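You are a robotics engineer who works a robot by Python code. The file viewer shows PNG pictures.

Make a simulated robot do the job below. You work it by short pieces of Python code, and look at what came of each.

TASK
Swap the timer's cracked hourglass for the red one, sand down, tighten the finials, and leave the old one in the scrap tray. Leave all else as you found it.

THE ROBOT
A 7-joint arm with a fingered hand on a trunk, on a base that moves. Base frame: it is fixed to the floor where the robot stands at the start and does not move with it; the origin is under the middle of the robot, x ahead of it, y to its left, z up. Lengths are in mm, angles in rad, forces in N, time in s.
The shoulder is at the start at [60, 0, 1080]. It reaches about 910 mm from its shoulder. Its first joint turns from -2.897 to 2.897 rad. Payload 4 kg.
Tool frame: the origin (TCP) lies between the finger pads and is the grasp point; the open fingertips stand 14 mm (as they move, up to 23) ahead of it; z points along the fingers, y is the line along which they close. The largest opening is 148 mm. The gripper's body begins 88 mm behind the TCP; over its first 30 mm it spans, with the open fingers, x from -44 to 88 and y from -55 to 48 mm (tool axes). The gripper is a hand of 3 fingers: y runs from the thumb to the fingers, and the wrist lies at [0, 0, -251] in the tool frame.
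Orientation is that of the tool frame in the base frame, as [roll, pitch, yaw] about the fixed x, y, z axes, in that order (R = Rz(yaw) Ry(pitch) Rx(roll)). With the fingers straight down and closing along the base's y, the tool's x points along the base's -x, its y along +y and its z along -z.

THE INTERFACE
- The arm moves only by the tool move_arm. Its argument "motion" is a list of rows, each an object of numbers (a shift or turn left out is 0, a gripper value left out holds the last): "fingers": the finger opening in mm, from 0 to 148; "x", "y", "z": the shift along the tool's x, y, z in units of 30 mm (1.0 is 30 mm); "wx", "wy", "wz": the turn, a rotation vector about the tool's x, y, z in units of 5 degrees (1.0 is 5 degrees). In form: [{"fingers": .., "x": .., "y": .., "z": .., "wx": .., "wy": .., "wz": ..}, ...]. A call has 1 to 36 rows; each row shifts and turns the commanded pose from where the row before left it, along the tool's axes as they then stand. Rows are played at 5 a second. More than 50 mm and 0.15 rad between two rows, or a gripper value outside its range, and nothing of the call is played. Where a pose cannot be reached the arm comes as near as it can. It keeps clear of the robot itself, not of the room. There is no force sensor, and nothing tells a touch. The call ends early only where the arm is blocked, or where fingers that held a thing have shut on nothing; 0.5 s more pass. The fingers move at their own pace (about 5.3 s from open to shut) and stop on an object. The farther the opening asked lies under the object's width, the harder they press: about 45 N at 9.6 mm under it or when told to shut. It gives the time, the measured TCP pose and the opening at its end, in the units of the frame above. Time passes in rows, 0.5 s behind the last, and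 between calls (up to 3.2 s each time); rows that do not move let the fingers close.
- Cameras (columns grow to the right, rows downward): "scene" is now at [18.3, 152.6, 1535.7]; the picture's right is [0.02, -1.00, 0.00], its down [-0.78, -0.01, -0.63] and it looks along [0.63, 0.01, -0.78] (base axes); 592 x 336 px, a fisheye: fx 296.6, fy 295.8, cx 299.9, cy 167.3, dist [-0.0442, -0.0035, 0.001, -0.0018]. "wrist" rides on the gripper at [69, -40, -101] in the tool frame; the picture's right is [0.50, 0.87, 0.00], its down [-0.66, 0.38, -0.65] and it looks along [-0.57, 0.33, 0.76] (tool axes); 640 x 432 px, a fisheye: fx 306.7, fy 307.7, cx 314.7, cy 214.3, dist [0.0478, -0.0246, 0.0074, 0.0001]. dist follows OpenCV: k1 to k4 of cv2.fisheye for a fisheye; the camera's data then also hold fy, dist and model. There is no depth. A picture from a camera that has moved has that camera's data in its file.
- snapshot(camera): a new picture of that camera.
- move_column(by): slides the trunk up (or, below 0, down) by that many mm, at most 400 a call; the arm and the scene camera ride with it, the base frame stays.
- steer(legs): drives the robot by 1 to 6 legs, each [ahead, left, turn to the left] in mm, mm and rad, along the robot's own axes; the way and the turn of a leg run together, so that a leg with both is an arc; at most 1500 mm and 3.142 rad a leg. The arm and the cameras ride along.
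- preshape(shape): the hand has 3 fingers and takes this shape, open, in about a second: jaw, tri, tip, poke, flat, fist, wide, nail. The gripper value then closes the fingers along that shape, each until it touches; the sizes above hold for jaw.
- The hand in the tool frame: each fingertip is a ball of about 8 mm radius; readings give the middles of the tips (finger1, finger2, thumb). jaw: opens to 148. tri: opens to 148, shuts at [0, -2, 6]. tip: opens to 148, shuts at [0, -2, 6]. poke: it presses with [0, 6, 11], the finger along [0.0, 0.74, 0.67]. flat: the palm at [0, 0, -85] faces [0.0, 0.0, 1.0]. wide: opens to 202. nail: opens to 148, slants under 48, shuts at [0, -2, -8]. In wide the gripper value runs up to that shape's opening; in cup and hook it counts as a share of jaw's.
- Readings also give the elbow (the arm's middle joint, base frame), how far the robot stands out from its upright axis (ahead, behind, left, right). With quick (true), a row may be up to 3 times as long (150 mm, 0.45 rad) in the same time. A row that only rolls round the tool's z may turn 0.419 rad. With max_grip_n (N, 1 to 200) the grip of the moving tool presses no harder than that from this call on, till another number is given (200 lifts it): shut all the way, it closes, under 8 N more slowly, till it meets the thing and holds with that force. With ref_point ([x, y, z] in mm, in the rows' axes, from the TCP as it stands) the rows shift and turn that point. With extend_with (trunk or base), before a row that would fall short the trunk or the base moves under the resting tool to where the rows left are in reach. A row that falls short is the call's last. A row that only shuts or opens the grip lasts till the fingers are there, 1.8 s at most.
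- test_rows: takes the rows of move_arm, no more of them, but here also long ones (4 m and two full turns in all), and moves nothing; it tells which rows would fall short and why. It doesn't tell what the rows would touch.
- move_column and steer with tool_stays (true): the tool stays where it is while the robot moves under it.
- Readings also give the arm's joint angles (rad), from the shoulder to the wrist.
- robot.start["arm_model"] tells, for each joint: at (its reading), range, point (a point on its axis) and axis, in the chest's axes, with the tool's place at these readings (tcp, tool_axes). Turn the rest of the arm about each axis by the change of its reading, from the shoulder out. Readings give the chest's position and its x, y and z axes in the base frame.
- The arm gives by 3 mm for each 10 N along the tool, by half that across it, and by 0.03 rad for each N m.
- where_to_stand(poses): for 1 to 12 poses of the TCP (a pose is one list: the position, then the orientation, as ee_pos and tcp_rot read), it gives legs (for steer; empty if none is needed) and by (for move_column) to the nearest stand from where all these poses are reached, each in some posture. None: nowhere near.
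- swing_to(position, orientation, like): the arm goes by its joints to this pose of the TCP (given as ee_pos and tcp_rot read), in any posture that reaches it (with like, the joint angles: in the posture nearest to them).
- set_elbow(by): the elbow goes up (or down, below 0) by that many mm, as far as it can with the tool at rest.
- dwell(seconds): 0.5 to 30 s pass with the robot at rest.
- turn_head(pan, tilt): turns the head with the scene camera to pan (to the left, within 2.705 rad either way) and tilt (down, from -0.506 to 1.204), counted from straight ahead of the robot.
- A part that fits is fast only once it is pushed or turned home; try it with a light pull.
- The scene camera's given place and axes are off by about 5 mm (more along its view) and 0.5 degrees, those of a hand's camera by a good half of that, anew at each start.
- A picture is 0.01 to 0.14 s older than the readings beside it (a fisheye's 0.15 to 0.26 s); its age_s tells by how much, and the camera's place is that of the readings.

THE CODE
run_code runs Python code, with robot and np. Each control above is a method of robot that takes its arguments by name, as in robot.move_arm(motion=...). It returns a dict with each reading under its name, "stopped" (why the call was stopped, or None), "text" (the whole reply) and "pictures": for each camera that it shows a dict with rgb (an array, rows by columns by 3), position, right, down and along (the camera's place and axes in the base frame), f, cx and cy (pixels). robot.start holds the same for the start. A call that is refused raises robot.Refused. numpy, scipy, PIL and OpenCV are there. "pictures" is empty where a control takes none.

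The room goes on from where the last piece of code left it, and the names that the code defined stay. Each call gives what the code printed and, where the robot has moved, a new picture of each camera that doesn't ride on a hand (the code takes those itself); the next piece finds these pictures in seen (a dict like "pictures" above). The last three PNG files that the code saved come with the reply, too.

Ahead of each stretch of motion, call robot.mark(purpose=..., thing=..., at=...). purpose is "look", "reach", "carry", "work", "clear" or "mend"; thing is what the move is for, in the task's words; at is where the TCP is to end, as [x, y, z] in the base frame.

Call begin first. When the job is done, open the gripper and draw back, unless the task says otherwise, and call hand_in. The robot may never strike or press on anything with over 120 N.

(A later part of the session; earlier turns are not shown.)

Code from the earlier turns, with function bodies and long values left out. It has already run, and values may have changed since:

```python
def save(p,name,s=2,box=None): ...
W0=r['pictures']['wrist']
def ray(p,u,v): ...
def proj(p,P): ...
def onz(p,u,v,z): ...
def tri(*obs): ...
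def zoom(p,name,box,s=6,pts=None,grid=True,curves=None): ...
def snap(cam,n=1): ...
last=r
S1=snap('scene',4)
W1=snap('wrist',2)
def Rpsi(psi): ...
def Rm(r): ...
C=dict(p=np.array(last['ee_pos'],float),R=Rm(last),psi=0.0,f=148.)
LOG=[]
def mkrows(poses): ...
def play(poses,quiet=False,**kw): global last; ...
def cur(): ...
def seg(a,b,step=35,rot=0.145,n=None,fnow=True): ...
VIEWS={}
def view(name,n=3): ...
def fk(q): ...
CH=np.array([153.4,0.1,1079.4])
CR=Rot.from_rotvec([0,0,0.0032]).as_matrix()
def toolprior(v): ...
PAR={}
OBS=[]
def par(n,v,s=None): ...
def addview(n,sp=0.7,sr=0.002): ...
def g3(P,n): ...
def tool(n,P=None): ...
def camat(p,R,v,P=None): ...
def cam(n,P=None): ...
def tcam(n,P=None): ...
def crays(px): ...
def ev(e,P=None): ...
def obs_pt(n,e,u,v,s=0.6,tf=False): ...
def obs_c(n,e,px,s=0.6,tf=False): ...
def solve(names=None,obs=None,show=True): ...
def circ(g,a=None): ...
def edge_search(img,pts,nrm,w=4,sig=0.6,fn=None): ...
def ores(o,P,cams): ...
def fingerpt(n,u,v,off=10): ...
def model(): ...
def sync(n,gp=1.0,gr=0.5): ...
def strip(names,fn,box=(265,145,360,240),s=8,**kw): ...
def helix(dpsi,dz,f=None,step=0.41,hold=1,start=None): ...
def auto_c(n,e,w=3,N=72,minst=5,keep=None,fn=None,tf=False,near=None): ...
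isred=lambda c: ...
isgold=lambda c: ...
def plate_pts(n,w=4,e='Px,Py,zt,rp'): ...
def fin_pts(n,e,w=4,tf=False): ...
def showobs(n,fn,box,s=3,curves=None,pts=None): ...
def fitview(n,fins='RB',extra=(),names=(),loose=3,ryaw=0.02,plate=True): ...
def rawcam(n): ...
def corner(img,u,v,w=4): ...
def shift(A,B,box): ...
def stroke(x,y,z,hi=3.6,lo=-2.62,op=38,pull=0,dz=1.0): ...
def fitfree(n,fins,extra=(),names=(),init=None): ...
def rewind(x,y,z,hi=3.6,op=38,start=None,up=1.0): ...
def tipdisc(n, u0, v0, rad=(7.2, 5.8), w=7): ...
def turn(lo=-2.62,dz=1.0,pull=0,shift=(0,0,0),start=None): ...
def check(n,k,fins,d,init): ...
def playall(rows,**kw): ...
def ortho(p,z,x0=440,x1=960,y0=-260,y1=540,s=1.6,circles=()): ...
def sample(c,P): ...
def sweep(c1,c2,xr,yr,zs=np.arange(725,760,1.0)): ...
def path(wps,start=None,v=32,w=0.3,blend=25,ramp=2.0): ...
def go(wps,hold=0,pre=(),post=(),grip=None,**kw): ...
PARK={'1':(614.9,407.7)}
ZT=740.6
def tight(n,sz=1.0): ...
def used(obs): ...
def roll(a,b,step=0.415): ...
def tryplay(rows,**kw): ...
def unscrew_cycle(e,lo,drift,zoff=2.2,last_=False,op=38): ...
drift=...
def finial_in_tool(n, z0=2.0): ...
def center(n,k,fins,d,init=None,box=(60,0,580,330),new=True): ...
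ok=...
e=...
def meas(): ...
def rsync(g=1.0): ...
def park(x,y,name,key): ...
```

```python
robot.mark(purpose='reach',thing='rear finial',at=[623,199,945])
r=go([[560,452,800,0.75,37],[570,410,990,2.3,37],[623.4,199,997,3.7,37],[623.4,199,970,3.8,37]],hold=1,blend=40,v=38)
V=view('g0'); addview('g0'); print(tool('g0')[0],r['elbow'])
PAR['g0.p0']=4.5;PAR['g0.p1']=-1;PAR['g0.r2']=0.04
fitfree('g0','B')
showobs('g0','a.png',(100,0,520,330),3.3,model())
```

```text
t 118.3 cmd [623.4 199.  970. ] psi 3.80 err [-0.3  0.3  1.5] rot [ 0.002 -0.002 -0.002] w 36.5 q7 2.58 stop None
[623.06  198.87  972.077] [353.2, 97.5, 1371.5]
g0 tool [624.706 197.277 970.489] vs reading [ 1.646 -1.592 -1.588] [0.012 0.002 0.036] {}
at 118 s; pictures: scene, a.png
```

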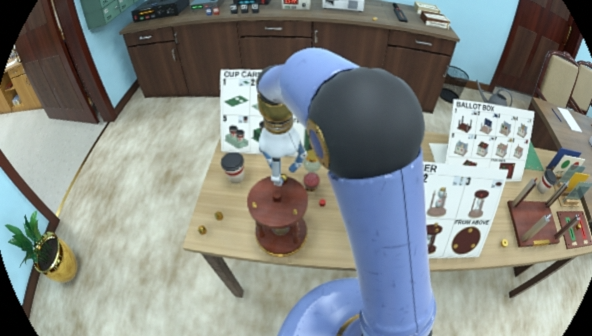

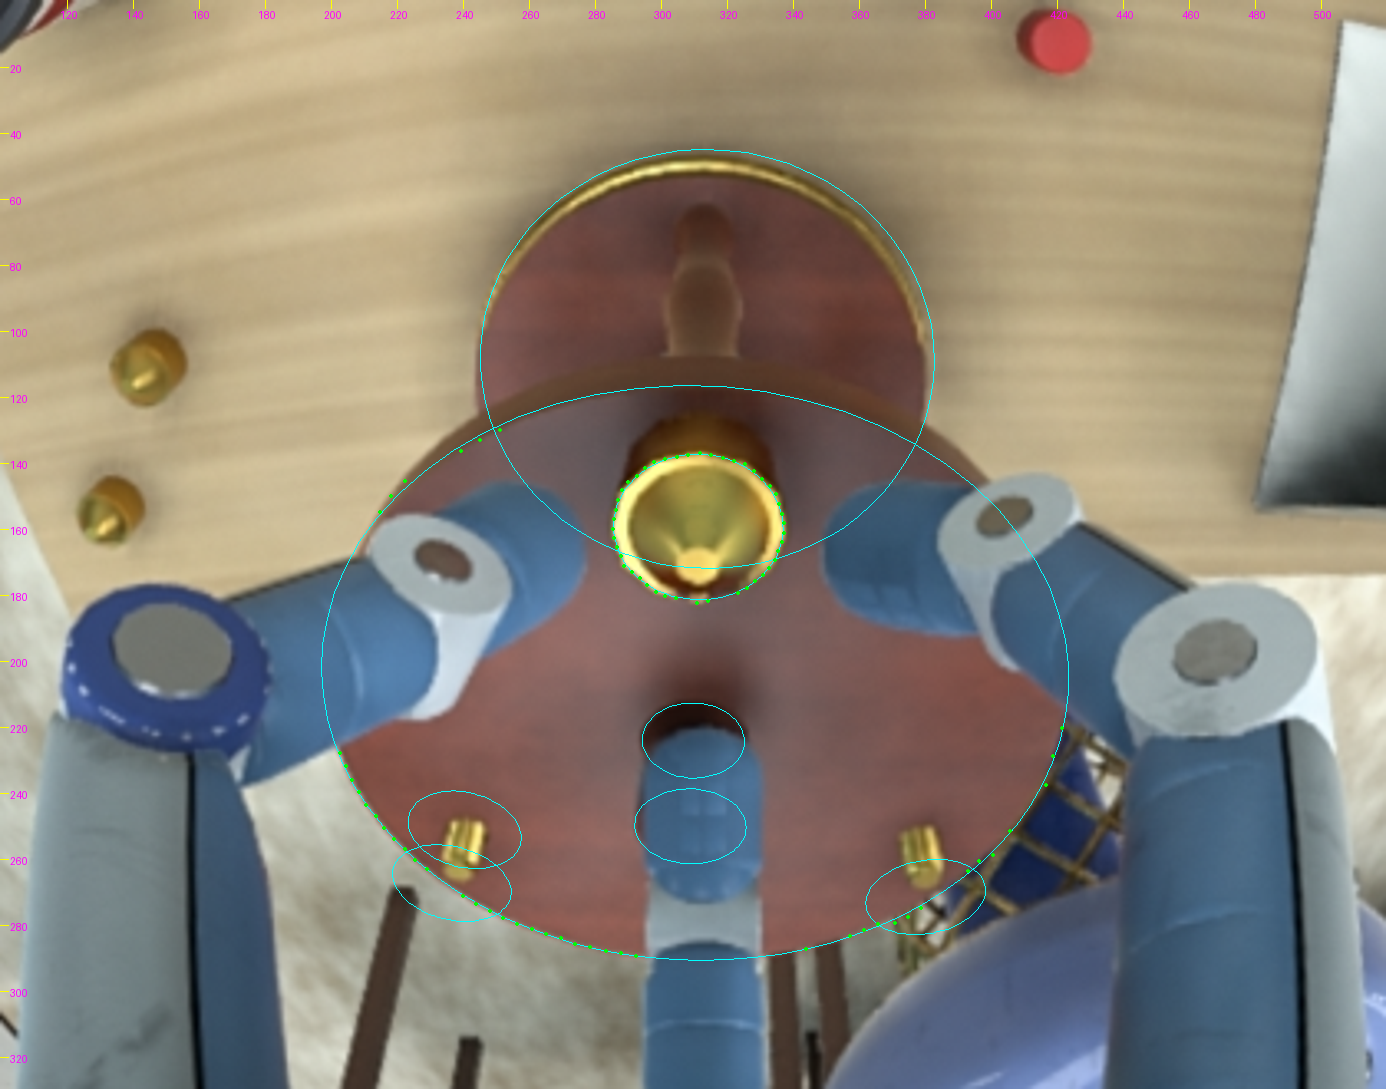

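```python
def resolve(n,names=()): return solve([n+'.%s%d'%(a,i) for a in 'pr' for i in range(3)]+list(names),[o for o in OBS if o['n']==n],show=False)
obs_pt('g0','Bx,By,zf',311,171); tight('g0',2); resolve('g0'); e=ev('Bx,By,zs')-tool('g0')[0]; print(e,g3(PAR,'g0.p'),g3(PAR,'g0.r'))
x,y=C['p'][:2]+e[:2]
r=play([[x,y,960,3.87,33],[x,y,951,3.93,33],[x,y,945.5,3.95,33],[x,y,943.5,3.95,33]])
e=center('g1','B','',0)
```

```text
[  3.161   0.201 -28.435] [ 1.696 -1.253 -1.254] [0.001 0.001 0.026]
t 119.5 cmd [626.561 199.201 943.5  ] psi 3.95 err [0.239 0.999 0.9  ] rot [-0.     0.003 -0.003] w 33.2 q7 2.7 stop None
g1 tool [627.404 198.851 944.619] vs reading [ 0.938 -1.418 -0.703] [-0.003  0.005  0.019] {}
offs [ 1.205 -1.506 -0.261] [-0.     0.001  0.026] finial-tool [ 0.246 -0.947 -2.672]
at 120 s; pictures: scene, a.png
```

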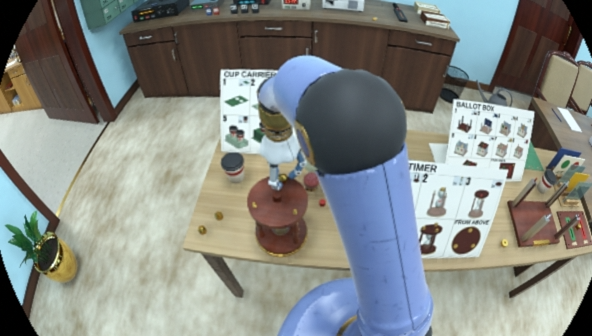

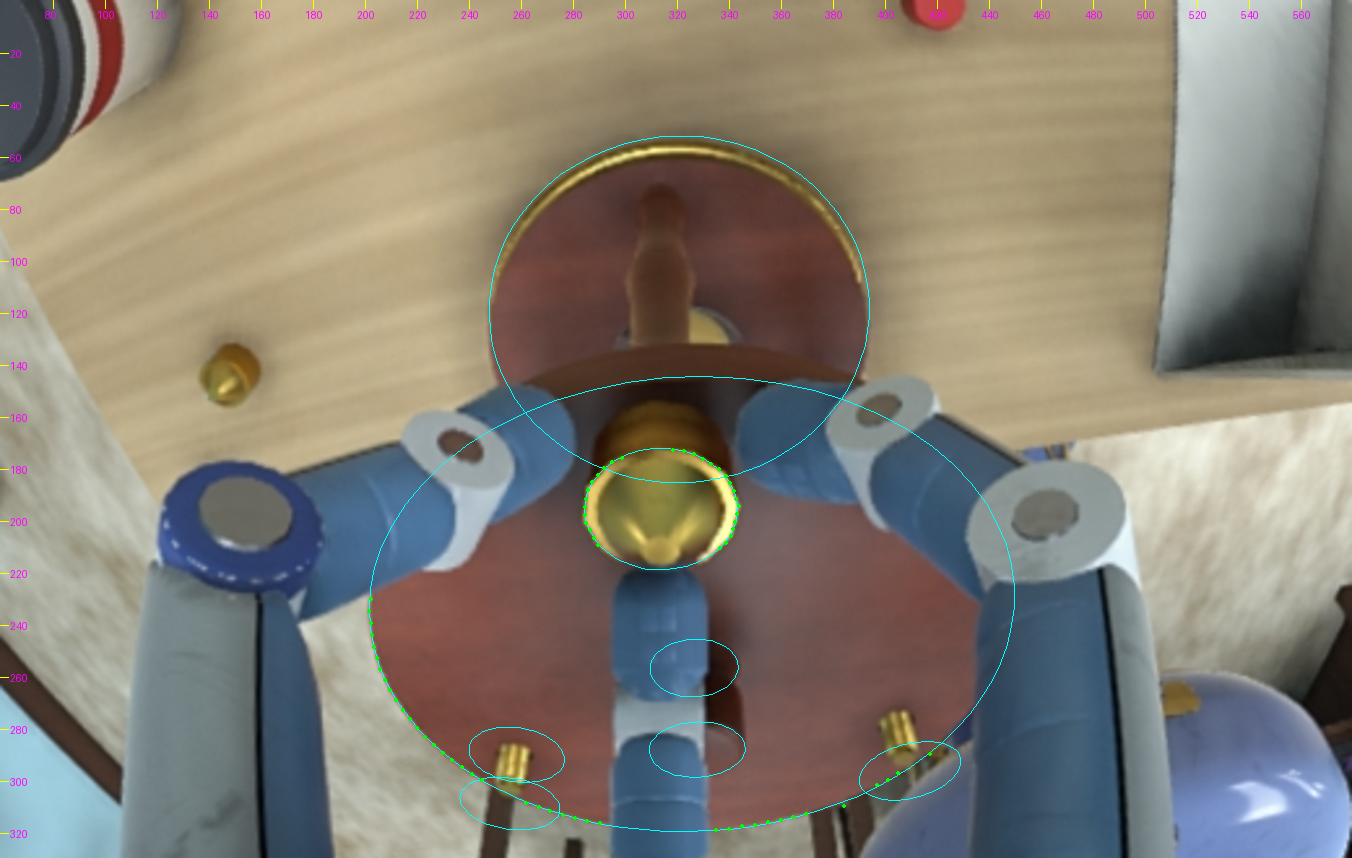

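```python
robot.mark(purpose='work',thing='rear finial',at=[627,199,950])
a=cur()+[e[0],e[1],0,0,0]; g=a.copy(); g[4]=0
s1=g+[0,0,0,-0.12,0]; s2=g+[0,0,0.04,-0.37,0]; b=g+[0,0.7,1,-6.22,0]
r=play([a,g,s1,s2]+roll(s2,b),max_grip_n=22); print(r['elbow'])
V=view('g2',1)
o=b.copy();o[4]=36; o2=o+[0,0,3,0,0]; t=a+[0,0,3.5,0,0]; t[4]=36; t2=t+[0,0,-2,0,0]
r=play([o,o2]+roll(o2,t)+[t2])
e=center('g3','B','',1.0)
strip(['g2','g3'],'b.png',s=6,pts=[[0,0,-8]])
```

```text
t 124.5 cmd [626.807 198.954 944.5  ] psi -2.27 err [0.193 0.646 1.4  ] rot [-0.004  0.     0.002] w 21.5 q7 -2.833 stop None
[447.7, -38.8, 1320.6]
t 129.3 cmd [626.807 198.254 945.   ] psi 3.95 err [-1.007  0.946  2.6  ] rot [-0.006  0.002 -0.007] w 36.7 q7 2.705 stop None
g3 tool [627.514 198.836 948.058] vs reading [ 1.011 -0.307 -0.391] [0.006 0.006 0.036] {}
offs [ 1.335 -0.369  0.142] [0.001 0.003 0.033] finial-tool [ 0.078 -0.956 -5.202]
at 129 s; pictures: scene, a.png, b.png
```

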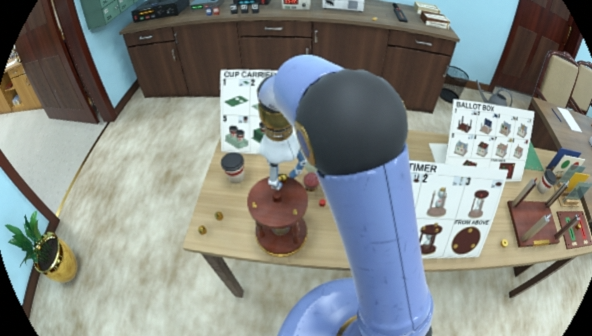

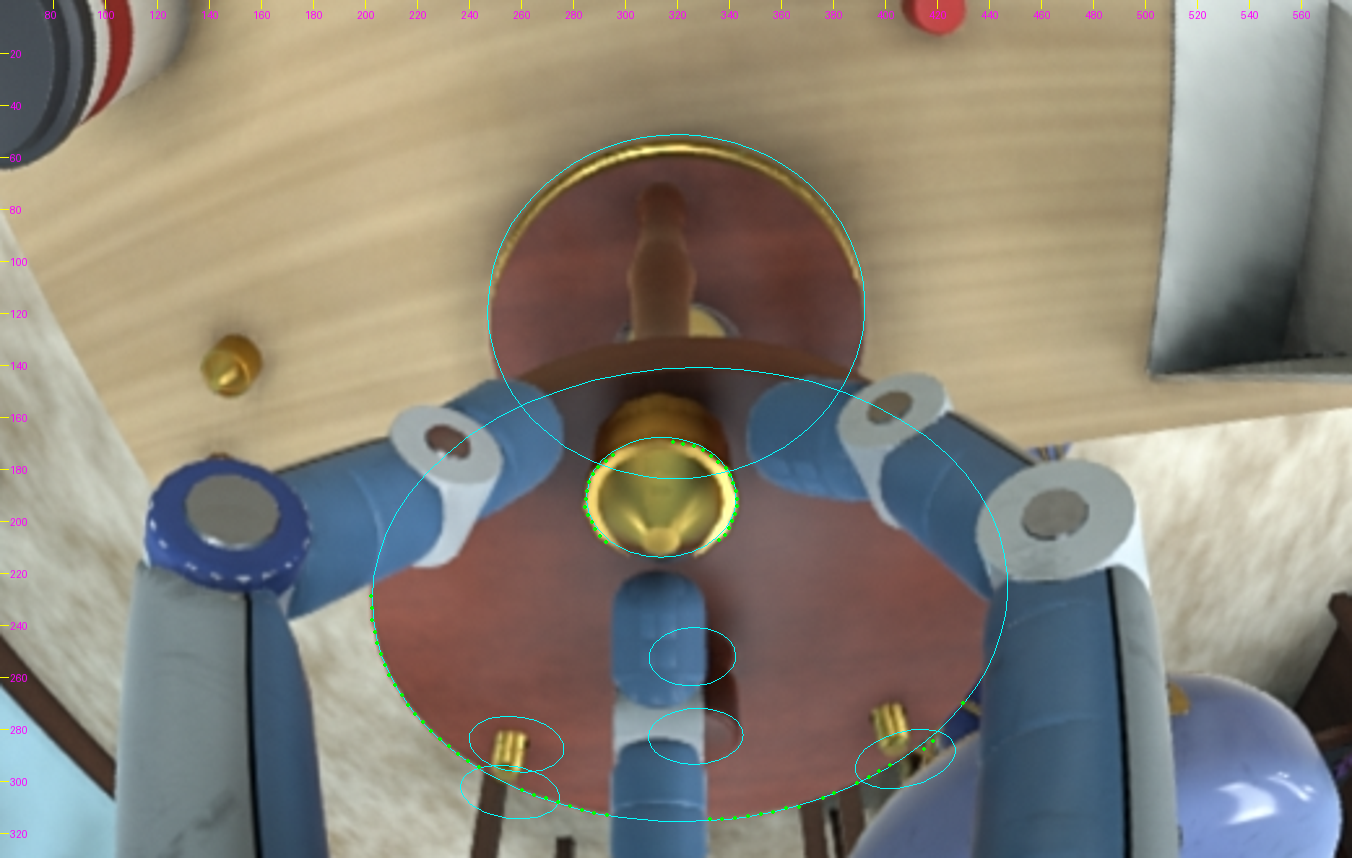

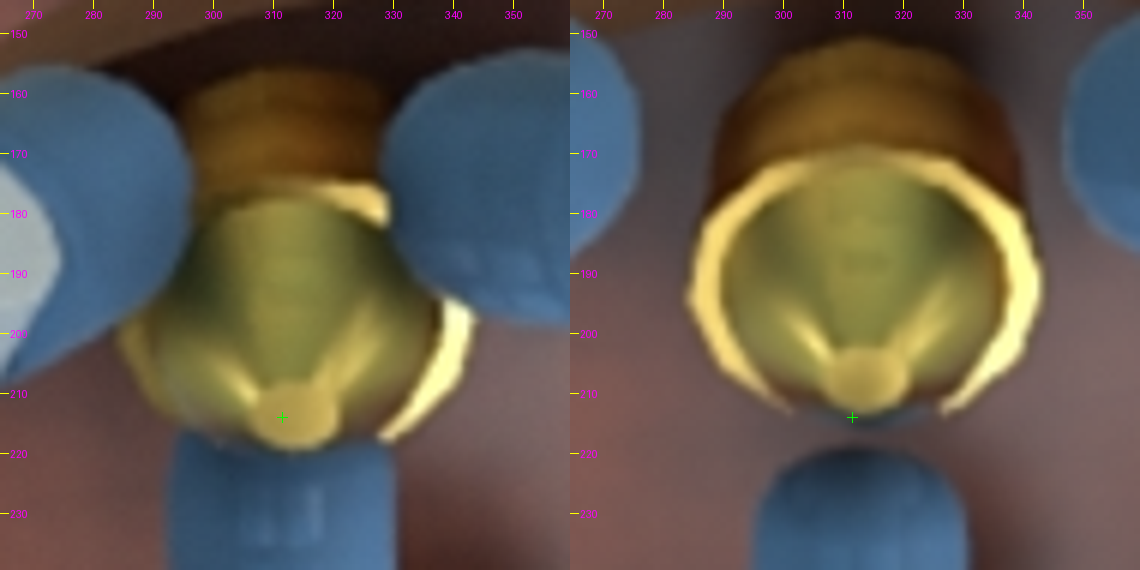

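```python
def unscrew_cycle(e,lo,drift,zoff=2.4,last_=False,op=37):
    a=cur(); hi=a[3]; sh=np.array([e[0],e[1],np.clip(e[2]+zoff,-3,2)]); rows=[]
    if np.linalg.norm(sh)>0.7: a[:3]+=sh; rows.append(a.copy())
    g=a.copy(); g[4]=0; b=g+np.r_[drift,1.0,lo-hi,0]; rows+=[g]+roll(g,b)
    if last_: rows+=[b+[0,0,3.5,0,0]]*2
    else:
        o=b.copy(); o[4]=op; t=a+[0,0,1.0,0,0]; t[4]=op
        rows+=[o]+roll(o,t)
    return tryplay(rows,max_grip_n=15)
ok=True; drift=np.array([0,0.7])
for i in (2,3,4):
    r=unscrew_cycle(e*[.7,.7,1],-2.27,drift,op=36)
    e=center('g%d'%(i+2),'B','',i*0.99)
    if r['stopped'] or np.abs(e[:2]).max()>3.5: ok=False;break
if ok:
    r=unscrew_cycle(e*[.7,.7,1],-2.32,drift,last_=True)
    view('g7'); addview('g7'); strip(['g6','g7'],'b.png',s=6,pts=[[0,0,-8]])
    fitfree('g7','',init='g3'); tight('g7',3); q=tipdisc('g7',312,214); obs_pt('g7','Bx,By,zf+d5',*q); resolve('g7',['d5']); print(tool('g7')[0],g3(PAR,'g7.p'),q,PAR['d5'])
    showobs('g7','a.png',(100,0,520,330),3.3,model())
```

```text
t 138.1 cmd [626.861 197.585 943.198] psi 3.95 err [-0.361  0.915  4.002] rot [-0.004 -0.002 -0.006] w 34.4 q7 2.707 stop None
g4 tool [627.936 198.014 944.991] vs reading [ 0.798 -0.445 -2.158] [0.005 0.006 0.074] {}
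offs [ 1.138 -0.528 -1.626] [0.001 0.003 0.072] finial-tool [-0.359 -0.114 -1.154]
t 146.8 cmd [626.61  197.505 945.443] psi 3.95 err [-1.91   1.095  3.057] rot [-0.005 -0.001 -0.009] w 34.7 q7 2.714 stop None
g5 tool [626.845 198.224 947.154] vs reading [ 1.709 -0.037 -1.749] [0.003 0.009 0.076] {}
offs [ 2.198 -0.151 -0.975] [0.001 0.004 0.078] finial-tool [ 0.582 -0.293 -2.57 ]
t 155.2 cmd [626.61  197.505 946.443] psi 3.95 err [-1.51   1.795  2.757] rot [ 0.002  0.002 -0.005] w 37.5 q7 2.709 stop None
g6 tool [627.715 197.816 949.48 ] vs reading [ 1.984 -0.79  -0.584] [-0.007  0.008  0.169] {}
offs [ 2.194 -0.85  -0.238] [-0.     0.003  0.179] finial-tool [-0.008  0.06  -3.478]
t 160.5 cmd [626.604 198.247 949.865] psi -2.32 err [-0.804  0.853  4.435] rot [-0.    -0.001  0.001] w 22.8 q7 -2.883 stop None
g7 tool [625.531 199.311 951.292] vs reading [-0.99   0.675 -3.309] [-0.017  0.015 -0.003] {}
[624.827 198.114 952.48 ] [-1.693 -0.521 -2.122] [310. 213.] 11.395508789276294
at 161 s; pictures: scene, b.png, a.png
```

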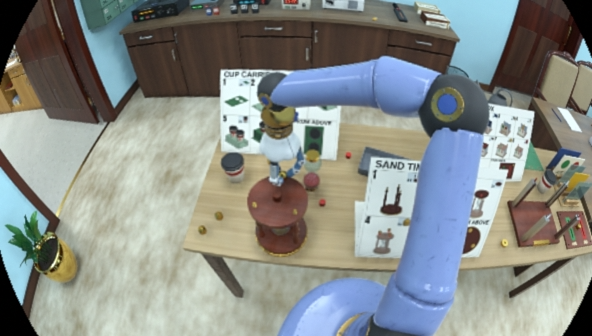

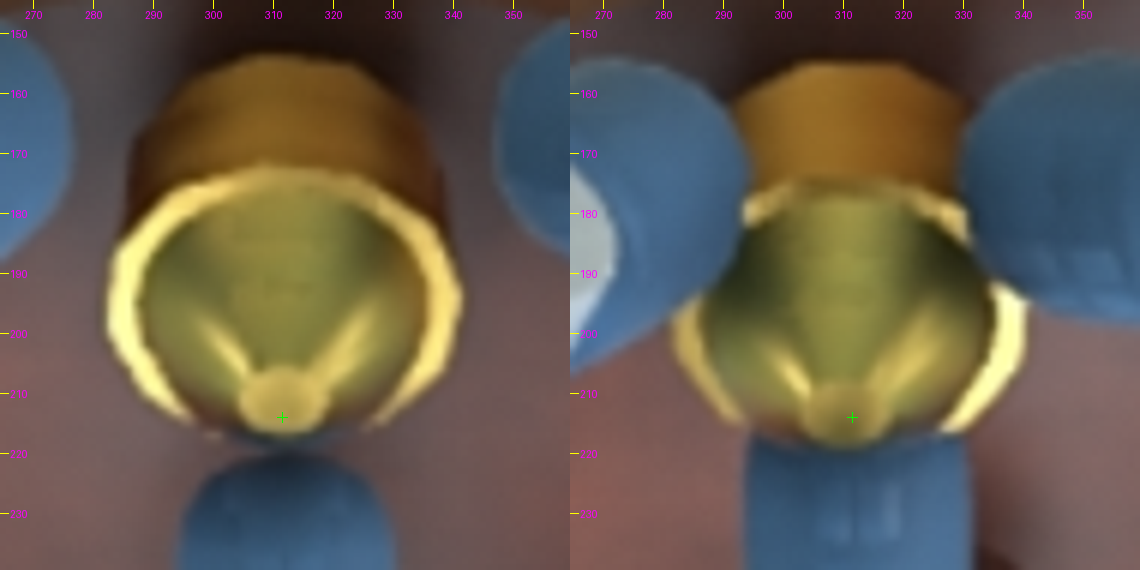

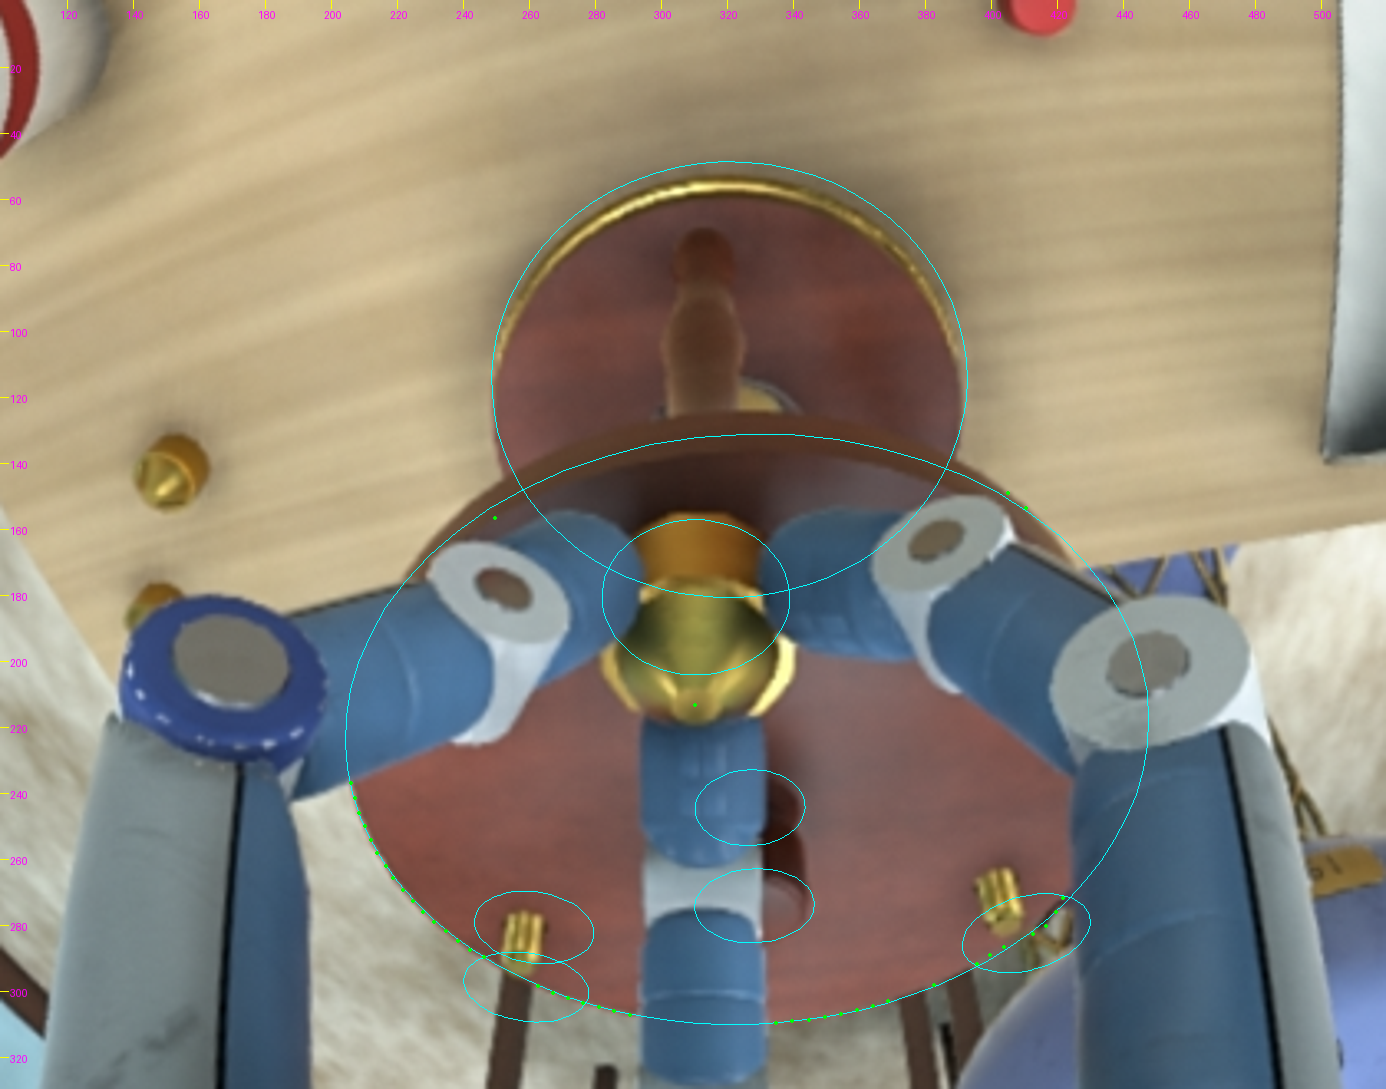

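```python
rsync(0.7)
park(545,388,'rear finial','3')
save(VIEWS['pk3b'],'a.png',2)
```

```text
t 164.3 cmd [545. 388. 775.] psi 0.70 err [ 0.1 -0.9  1.3] rot [ 0.001  0.003 -0.001] w 22.6 q7 0.234 stop None
tip [309.5 214. ] tool z -7.969123202166713
t 165.3 cmd [545.    388.    755.831] psi 0.70 err [-0.1    1.9    1.169] rot [ 0.003  0.001 -0.001] w 22.9 q7 0.243 stop None
contact z 757.1308767978333 now [545.489 389.786 757.322]
t 166.6 cmd [545.    388.    755.831] psi 0.70 err [ 0.8    0.8   -1.431] rot [ 0.001  0.003 -0.001] w 38.6 q7 0.243 stop None
{'1': (614.9, 407.7), '2': array([561.299, 453.946]), '3': array([545.139, 388.733])}
at 167 s; pictures: scene, b.png, a.png
```

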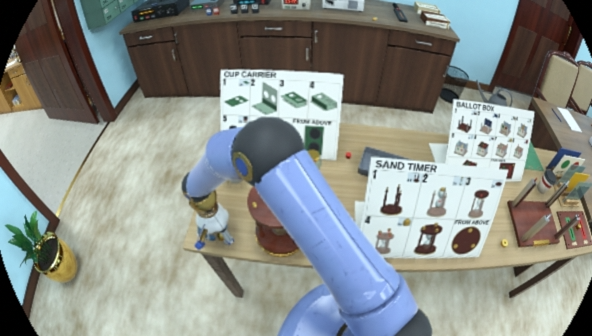

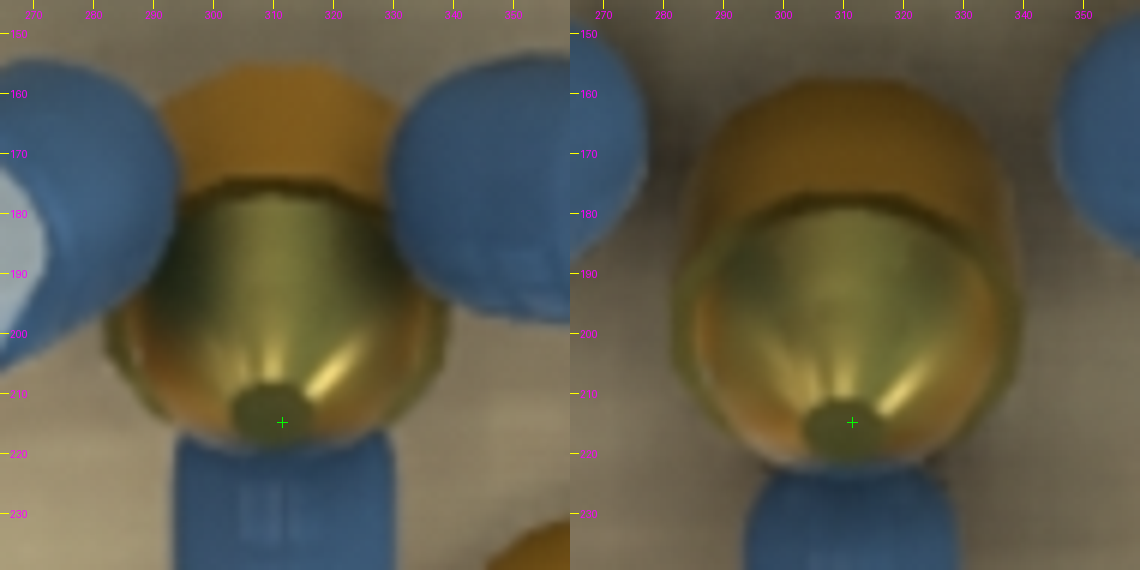

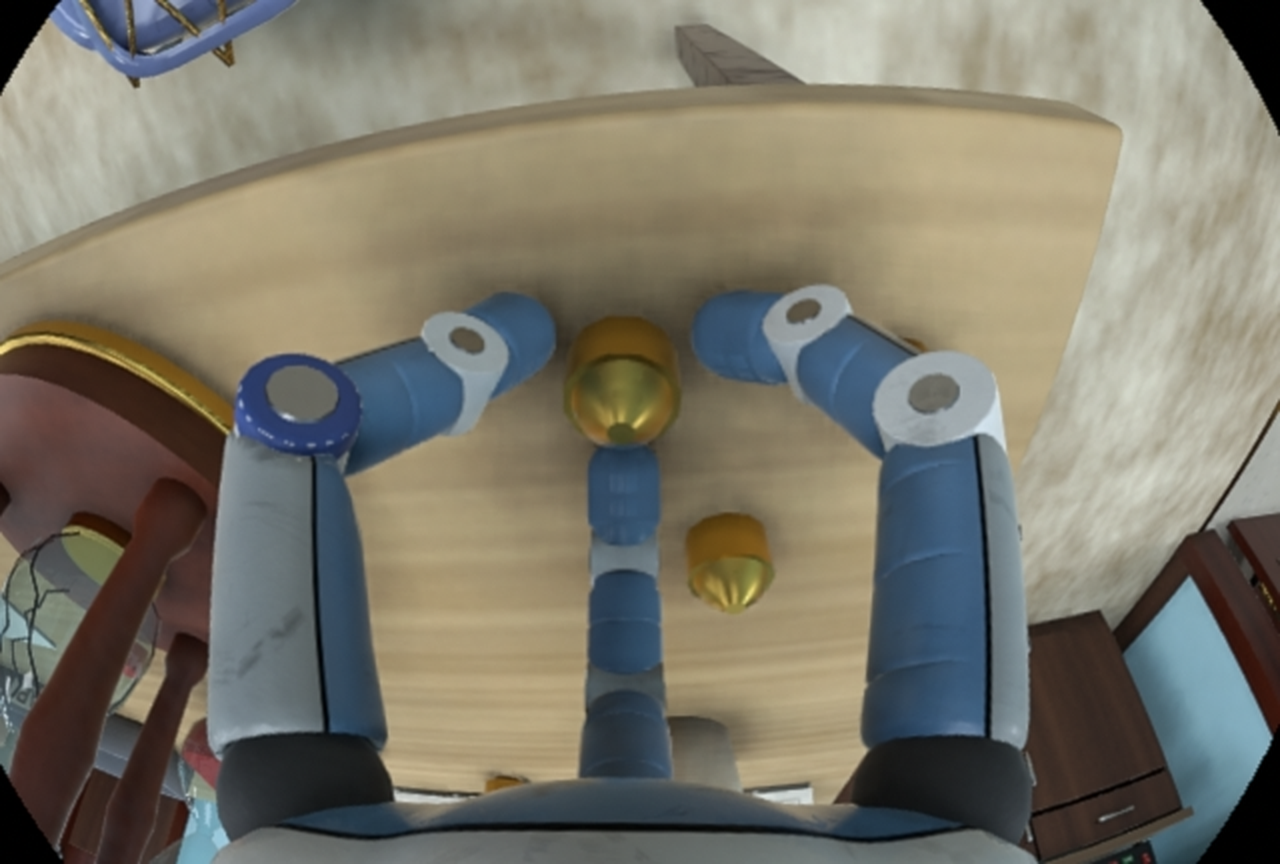

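```python
robot.mark(purpose='reach',thing="timer's top plate",at=[570,208,946])
r=go([[545,388,800,0.7,38],[550,372,992,0.7,38],[570,207.7,997,0.685,38],[570,207.7,970,0.685,38]],hold=1,blend=40,v=38)
V=view('h0'); addview('h0'); print(tool('h0')[0],r['elbow'])
PAR['h0.p0']=2;PAR['h0.p1']=-2;PAR['h0.r2']=0.028
fitfree('h0','')
def model2(): return [circ(ev(e)) for e in ['Lx,Ly,zt,4','Rx,Ry,zt,4','Bx,By,zt,4','Px,Py,zt,rp','Kx,Ky,zk,rk','Kx,Ky,zt,rk','Px,Py,z0,r0']]
showobs('h0','a.png',(150,0,480,300),4,model2()); save(V,'b.png',2)
```

```text
t 169.6 cmd [570.  207.7 970. ] psi 0.69 err [-2.2  3.  -0.3] rot [ 0.002 -0.003 -0.005] w 39.2 q7 -0.222 stop None
[568.689 210.252 969.809] [343.6, 41.5, 1389.2]
h0 tool [572.415 206.458 970.488] vs reading [ 3.726 -3.794  0.679] [ 0.003 -0.003  0.001] {}
at 170 s; pictures: scene, a.png, b.png
```

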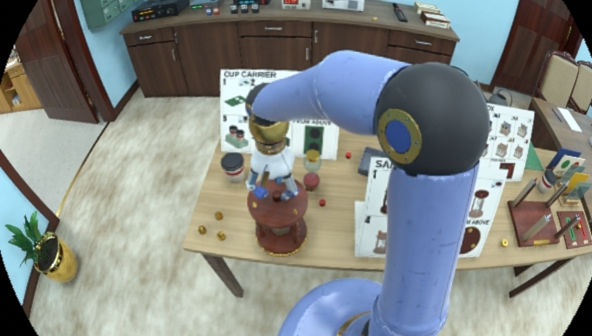

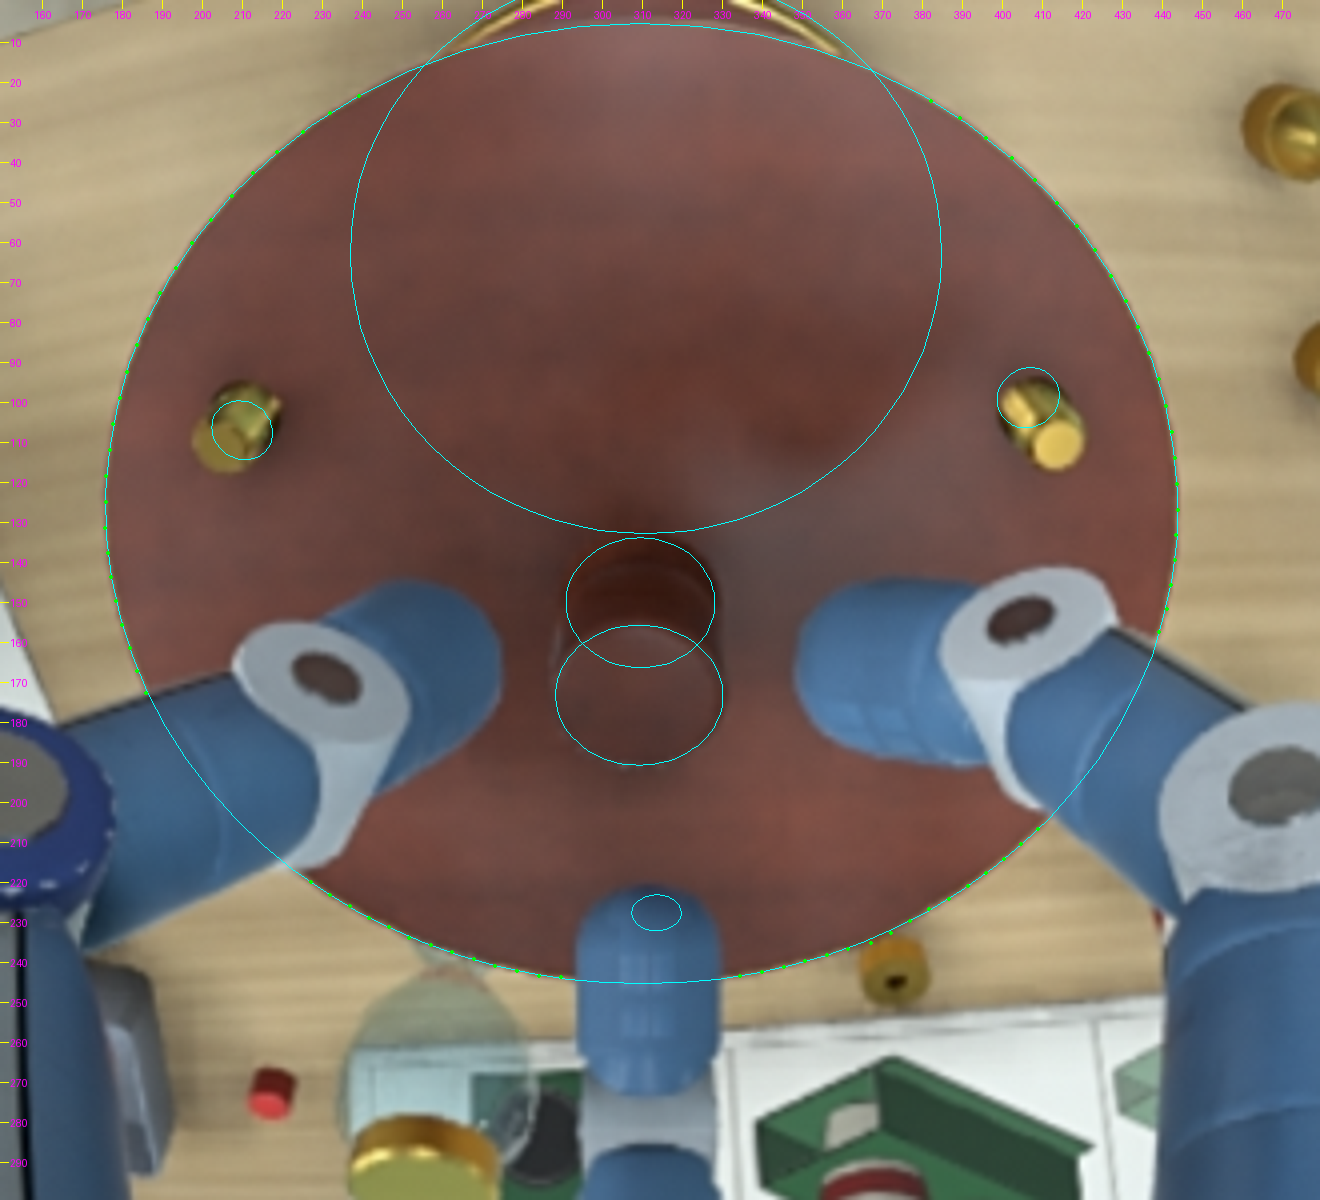

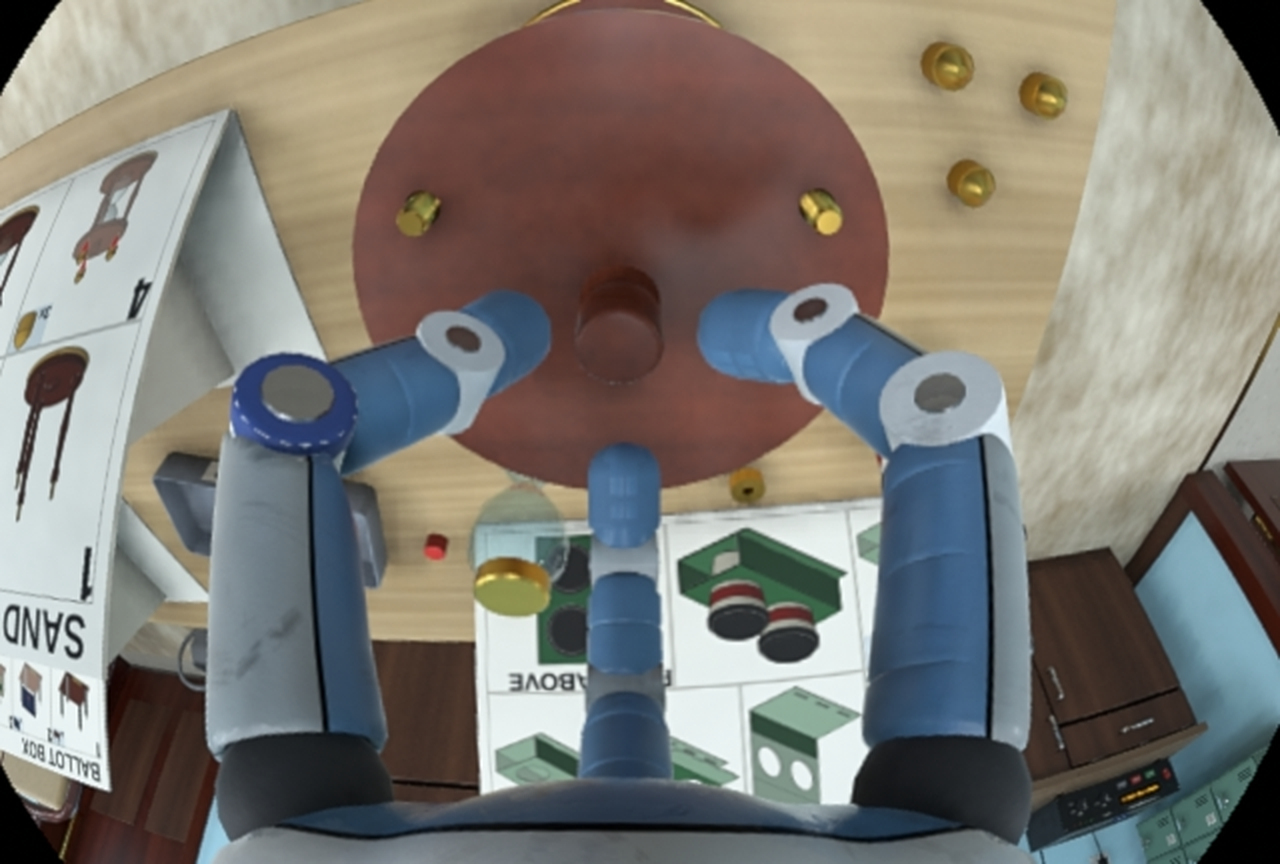

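```python
par('zu',938.2)
obs_pt('h0','Lx,Ly,zu',414,110.3);obs_pt('h0','Rx,Ry,zu',204.5,111.3); tight('h0',2); sd=resolve('h0',['zu'])
print(tool('h0')[0],g3(PAR,'h0.p'),g3(PAR,'h0.r'),PAR['zu'],sd['zu'])
e=ev('Px,Py,zk')-tool('h0')[0]; print(e)
H=rawcam('h0')
print('red cap',tri((cam('a1'),365,295.5),(cam('a2'),547,185.5),(H,256,297.5)))
print('nut',tri((cam('a1'),446.5,220),(cam('a2'),547.5,19),(H,373.5,245),(rawcam('e0'),219,364)))
print('cup lid',tri((S1,232,160.5),(W1,238,296.5),(W0,219,325.5)))
G1=rawcam('g1'); print([onz(G1,u,v,822)[:2] for u,v in [(92,15),(85,50),(62,68)]])
E0=rawcam('e0'); print('cup base',onz(E0,283,312,ZT),onz(E0,337,310,ZT),'red base',onz(E0,82,299,ZT))
print('tray',tri((H,84,226),(rawcam('b2'),45,223.5)),tri((H,188,293),(S1,366,146.5)))
zoom(G1,'a.png',(0,0,200,120),6,curves=[circ([772,378,822,36]),circ([772,378,ZT,24])])
```

```text
[572.565 206.662 970.535] [ 3.876 -3.59   0.727] [ 0.    -0.     0.037] 938.2334682179032 0.5076716694690206
[ -0.589  -1.26  -20.684]
red cap (array([737.884, 120.841, 897.739]), [1.6, 1.3, 1.3])
nut (array([839.284, 256.101, 753.156]), [1.6, 2.5, 1.2, 3.2])
cup lid (array([762.444, 376.033, 833.469]), [4.9, 2.5, 2.4])
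[array([757.867, 337.02 ]), array([736.848, 358.744]), array([736.781, 391.337])]
cup base [758.665 354.318 740.6  ] [763.438 400.28  740.6  ] red base [726.982 138.407 740.6  ]
tray (array([ 707.949, -179.233,  774.983]), [6.5, 6.5]) (array([880.534, -66.483, 782.323]), [1.4, 1.4])
at 170 s; pictures: a.png
```

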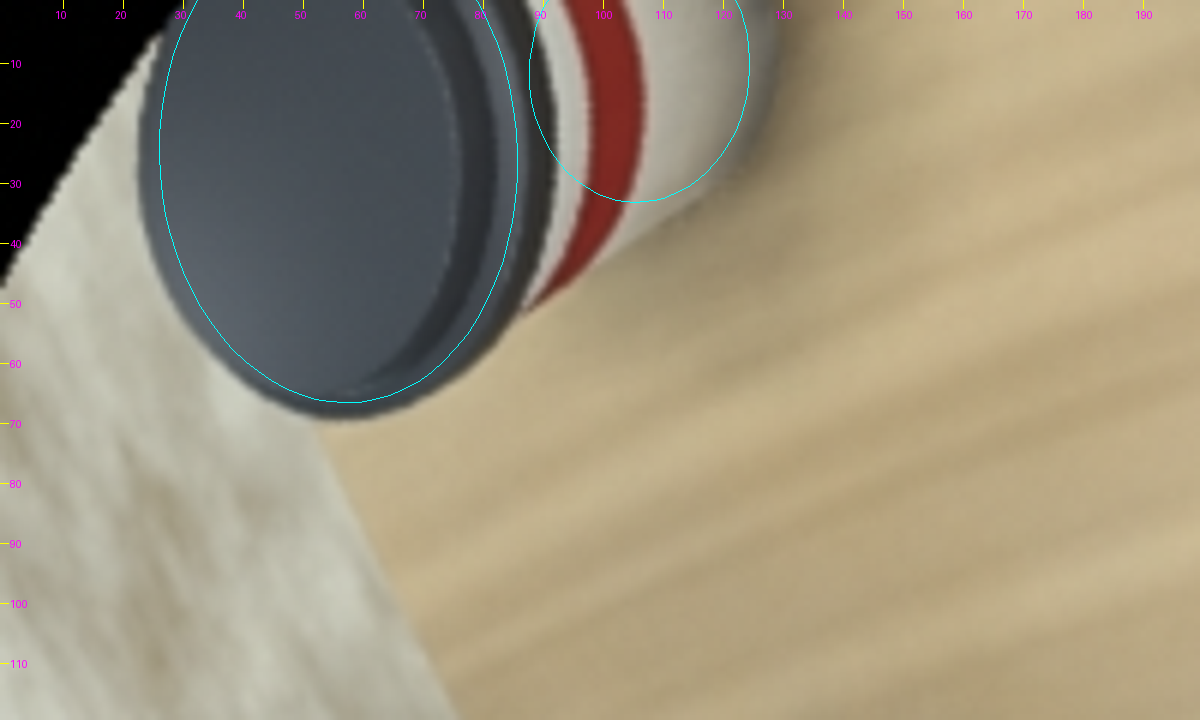

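```python
C['p']=VIEWS['h0']['tp'].copy(); x,y=C['p'][:2]+e[:2]; TC=np.array([x,y]); print(TC)
r=play([[x,y,960,0.685,32],[x,y,951,0.685,32],[x,y,946,0.685,32],[x,y,944.5,0.685,32],[x,y,944.5,0.685,0]],max_grip_n=20)
view('h1'); addview('h1'); print(r['fingertips'])
robot.mark(purpose='carry',thing="timer's top plate",at=[733,245,771])
r=play([[x,y,z,0.685,0] for z in (947,951,956,962,969,977,985,990)])
view('h2'); addview('h2'); print(r['fingertips'])
strip(['h1','h2'],'a.png',box=(130,0,500,340),s=2.5)
S4=snap('scene',4); zoom(S4,'b.png',(215,130,345,265),7)
```

```text
[568.1   208.992]
t 172.9 cmd [568.1   208.992 944.5  ] psi 0.69 err [ 0.7   -1.092  0.9  ] rot [ 0.002 -0.004 -0.005] w 17.0 q7 -0.209 stop None
[[13.8, 8.6, 6.3], [-13.2, 7.7, 5.6], [-0.3, -15.6, 6.5]]
t 174.7 cmd [568.1   208.992 990.   ] psi 0.69 err [ 0.1   -0.392  2.3  ] rot [ 0.002 -0.004 -0.005] w 17.5 q7 -0.246 stop None
[[13.8, 8.6, 6.3], [-13.2, 7.7, 5.6], [-0.3, -15.5, 5.0]]
at 175 s; pictures: scene, a.png, b.png
```

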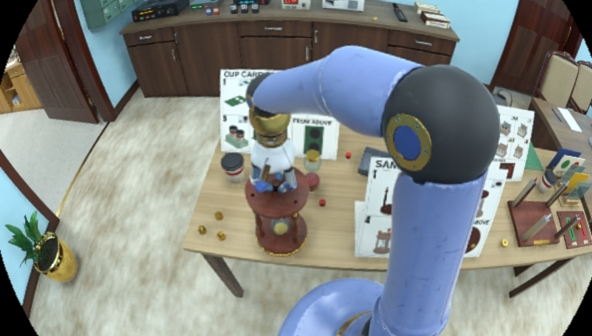

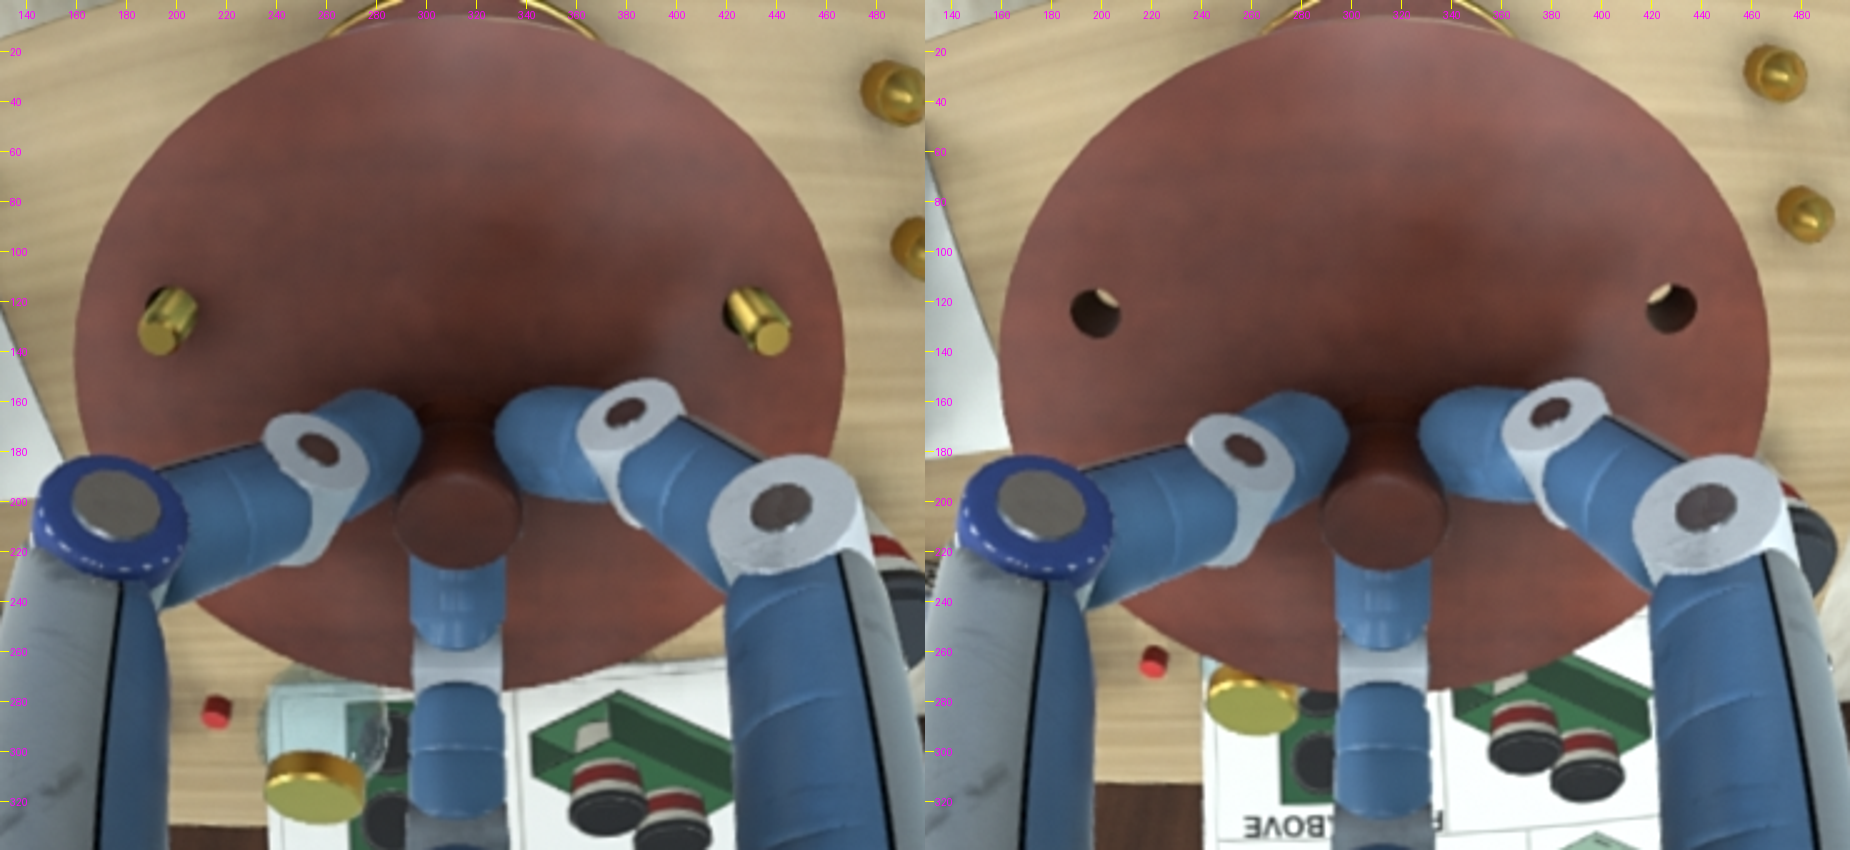

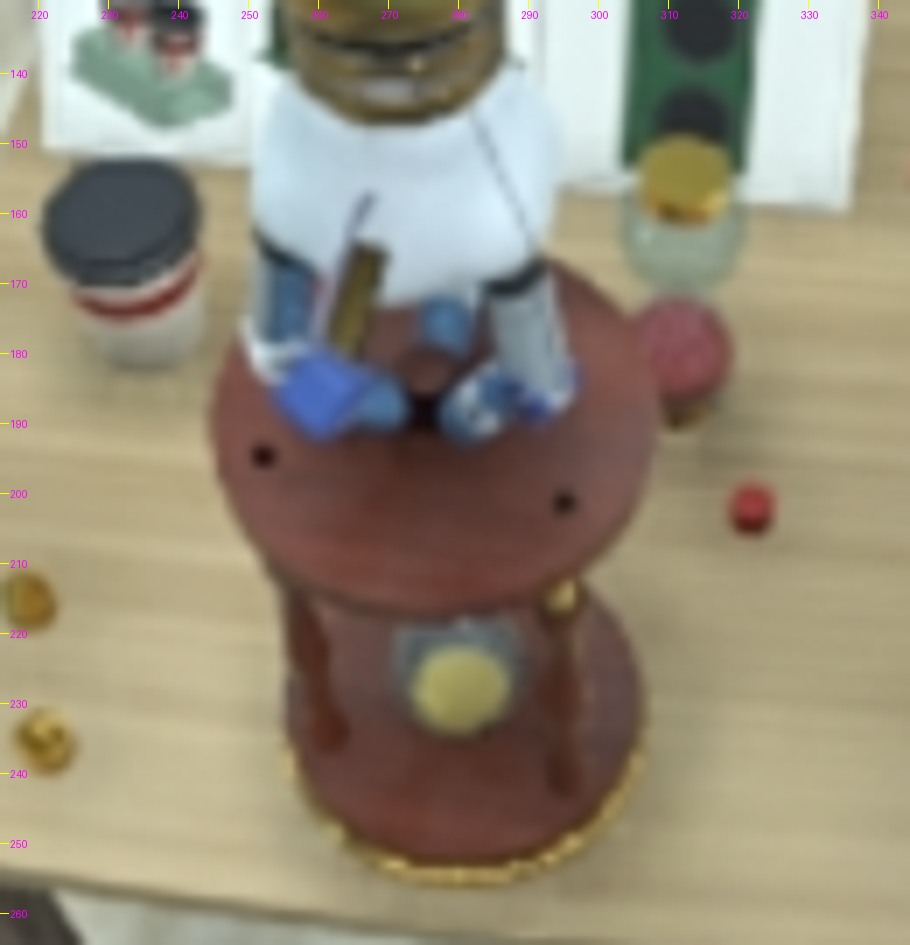

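```python
PAR['zb']=915; o=[]
obs_c('b2','Px,Py,zb,rp',[(210,71.3),(260,82.5),(302,108)]); obs_c('a1','Px,Py,zb,rp',[(340,143.5),(380,151)]); obs_c('a2','Px,Py,zb,rp',[(393,67.3)])
solve(['zb'],[o for o in OBS if 'zb' in o['e']])
r=go([[733,245,990,0.685,0],[733,245,800,0.685,0]],v=30,blend=25)
view('h3'); addview('h3'); save(VIEWS['h3'],'a.png',2); print(r['elbow'],r['chest position'])
```

```text
cost 14.0 zb=915.37(0.64)
t 178.0 cmd [733. 245. 800.] psi 0.69 err [ 3.  -0.7  0.7] rot [-0.001  0.001  0.004] w 17.5 q7 -0.291 stop None
[500.2, 99.6, 1225.3] [151.7, -0.1, 1078.9]
at 178 s; pictures: scene, a.png
```

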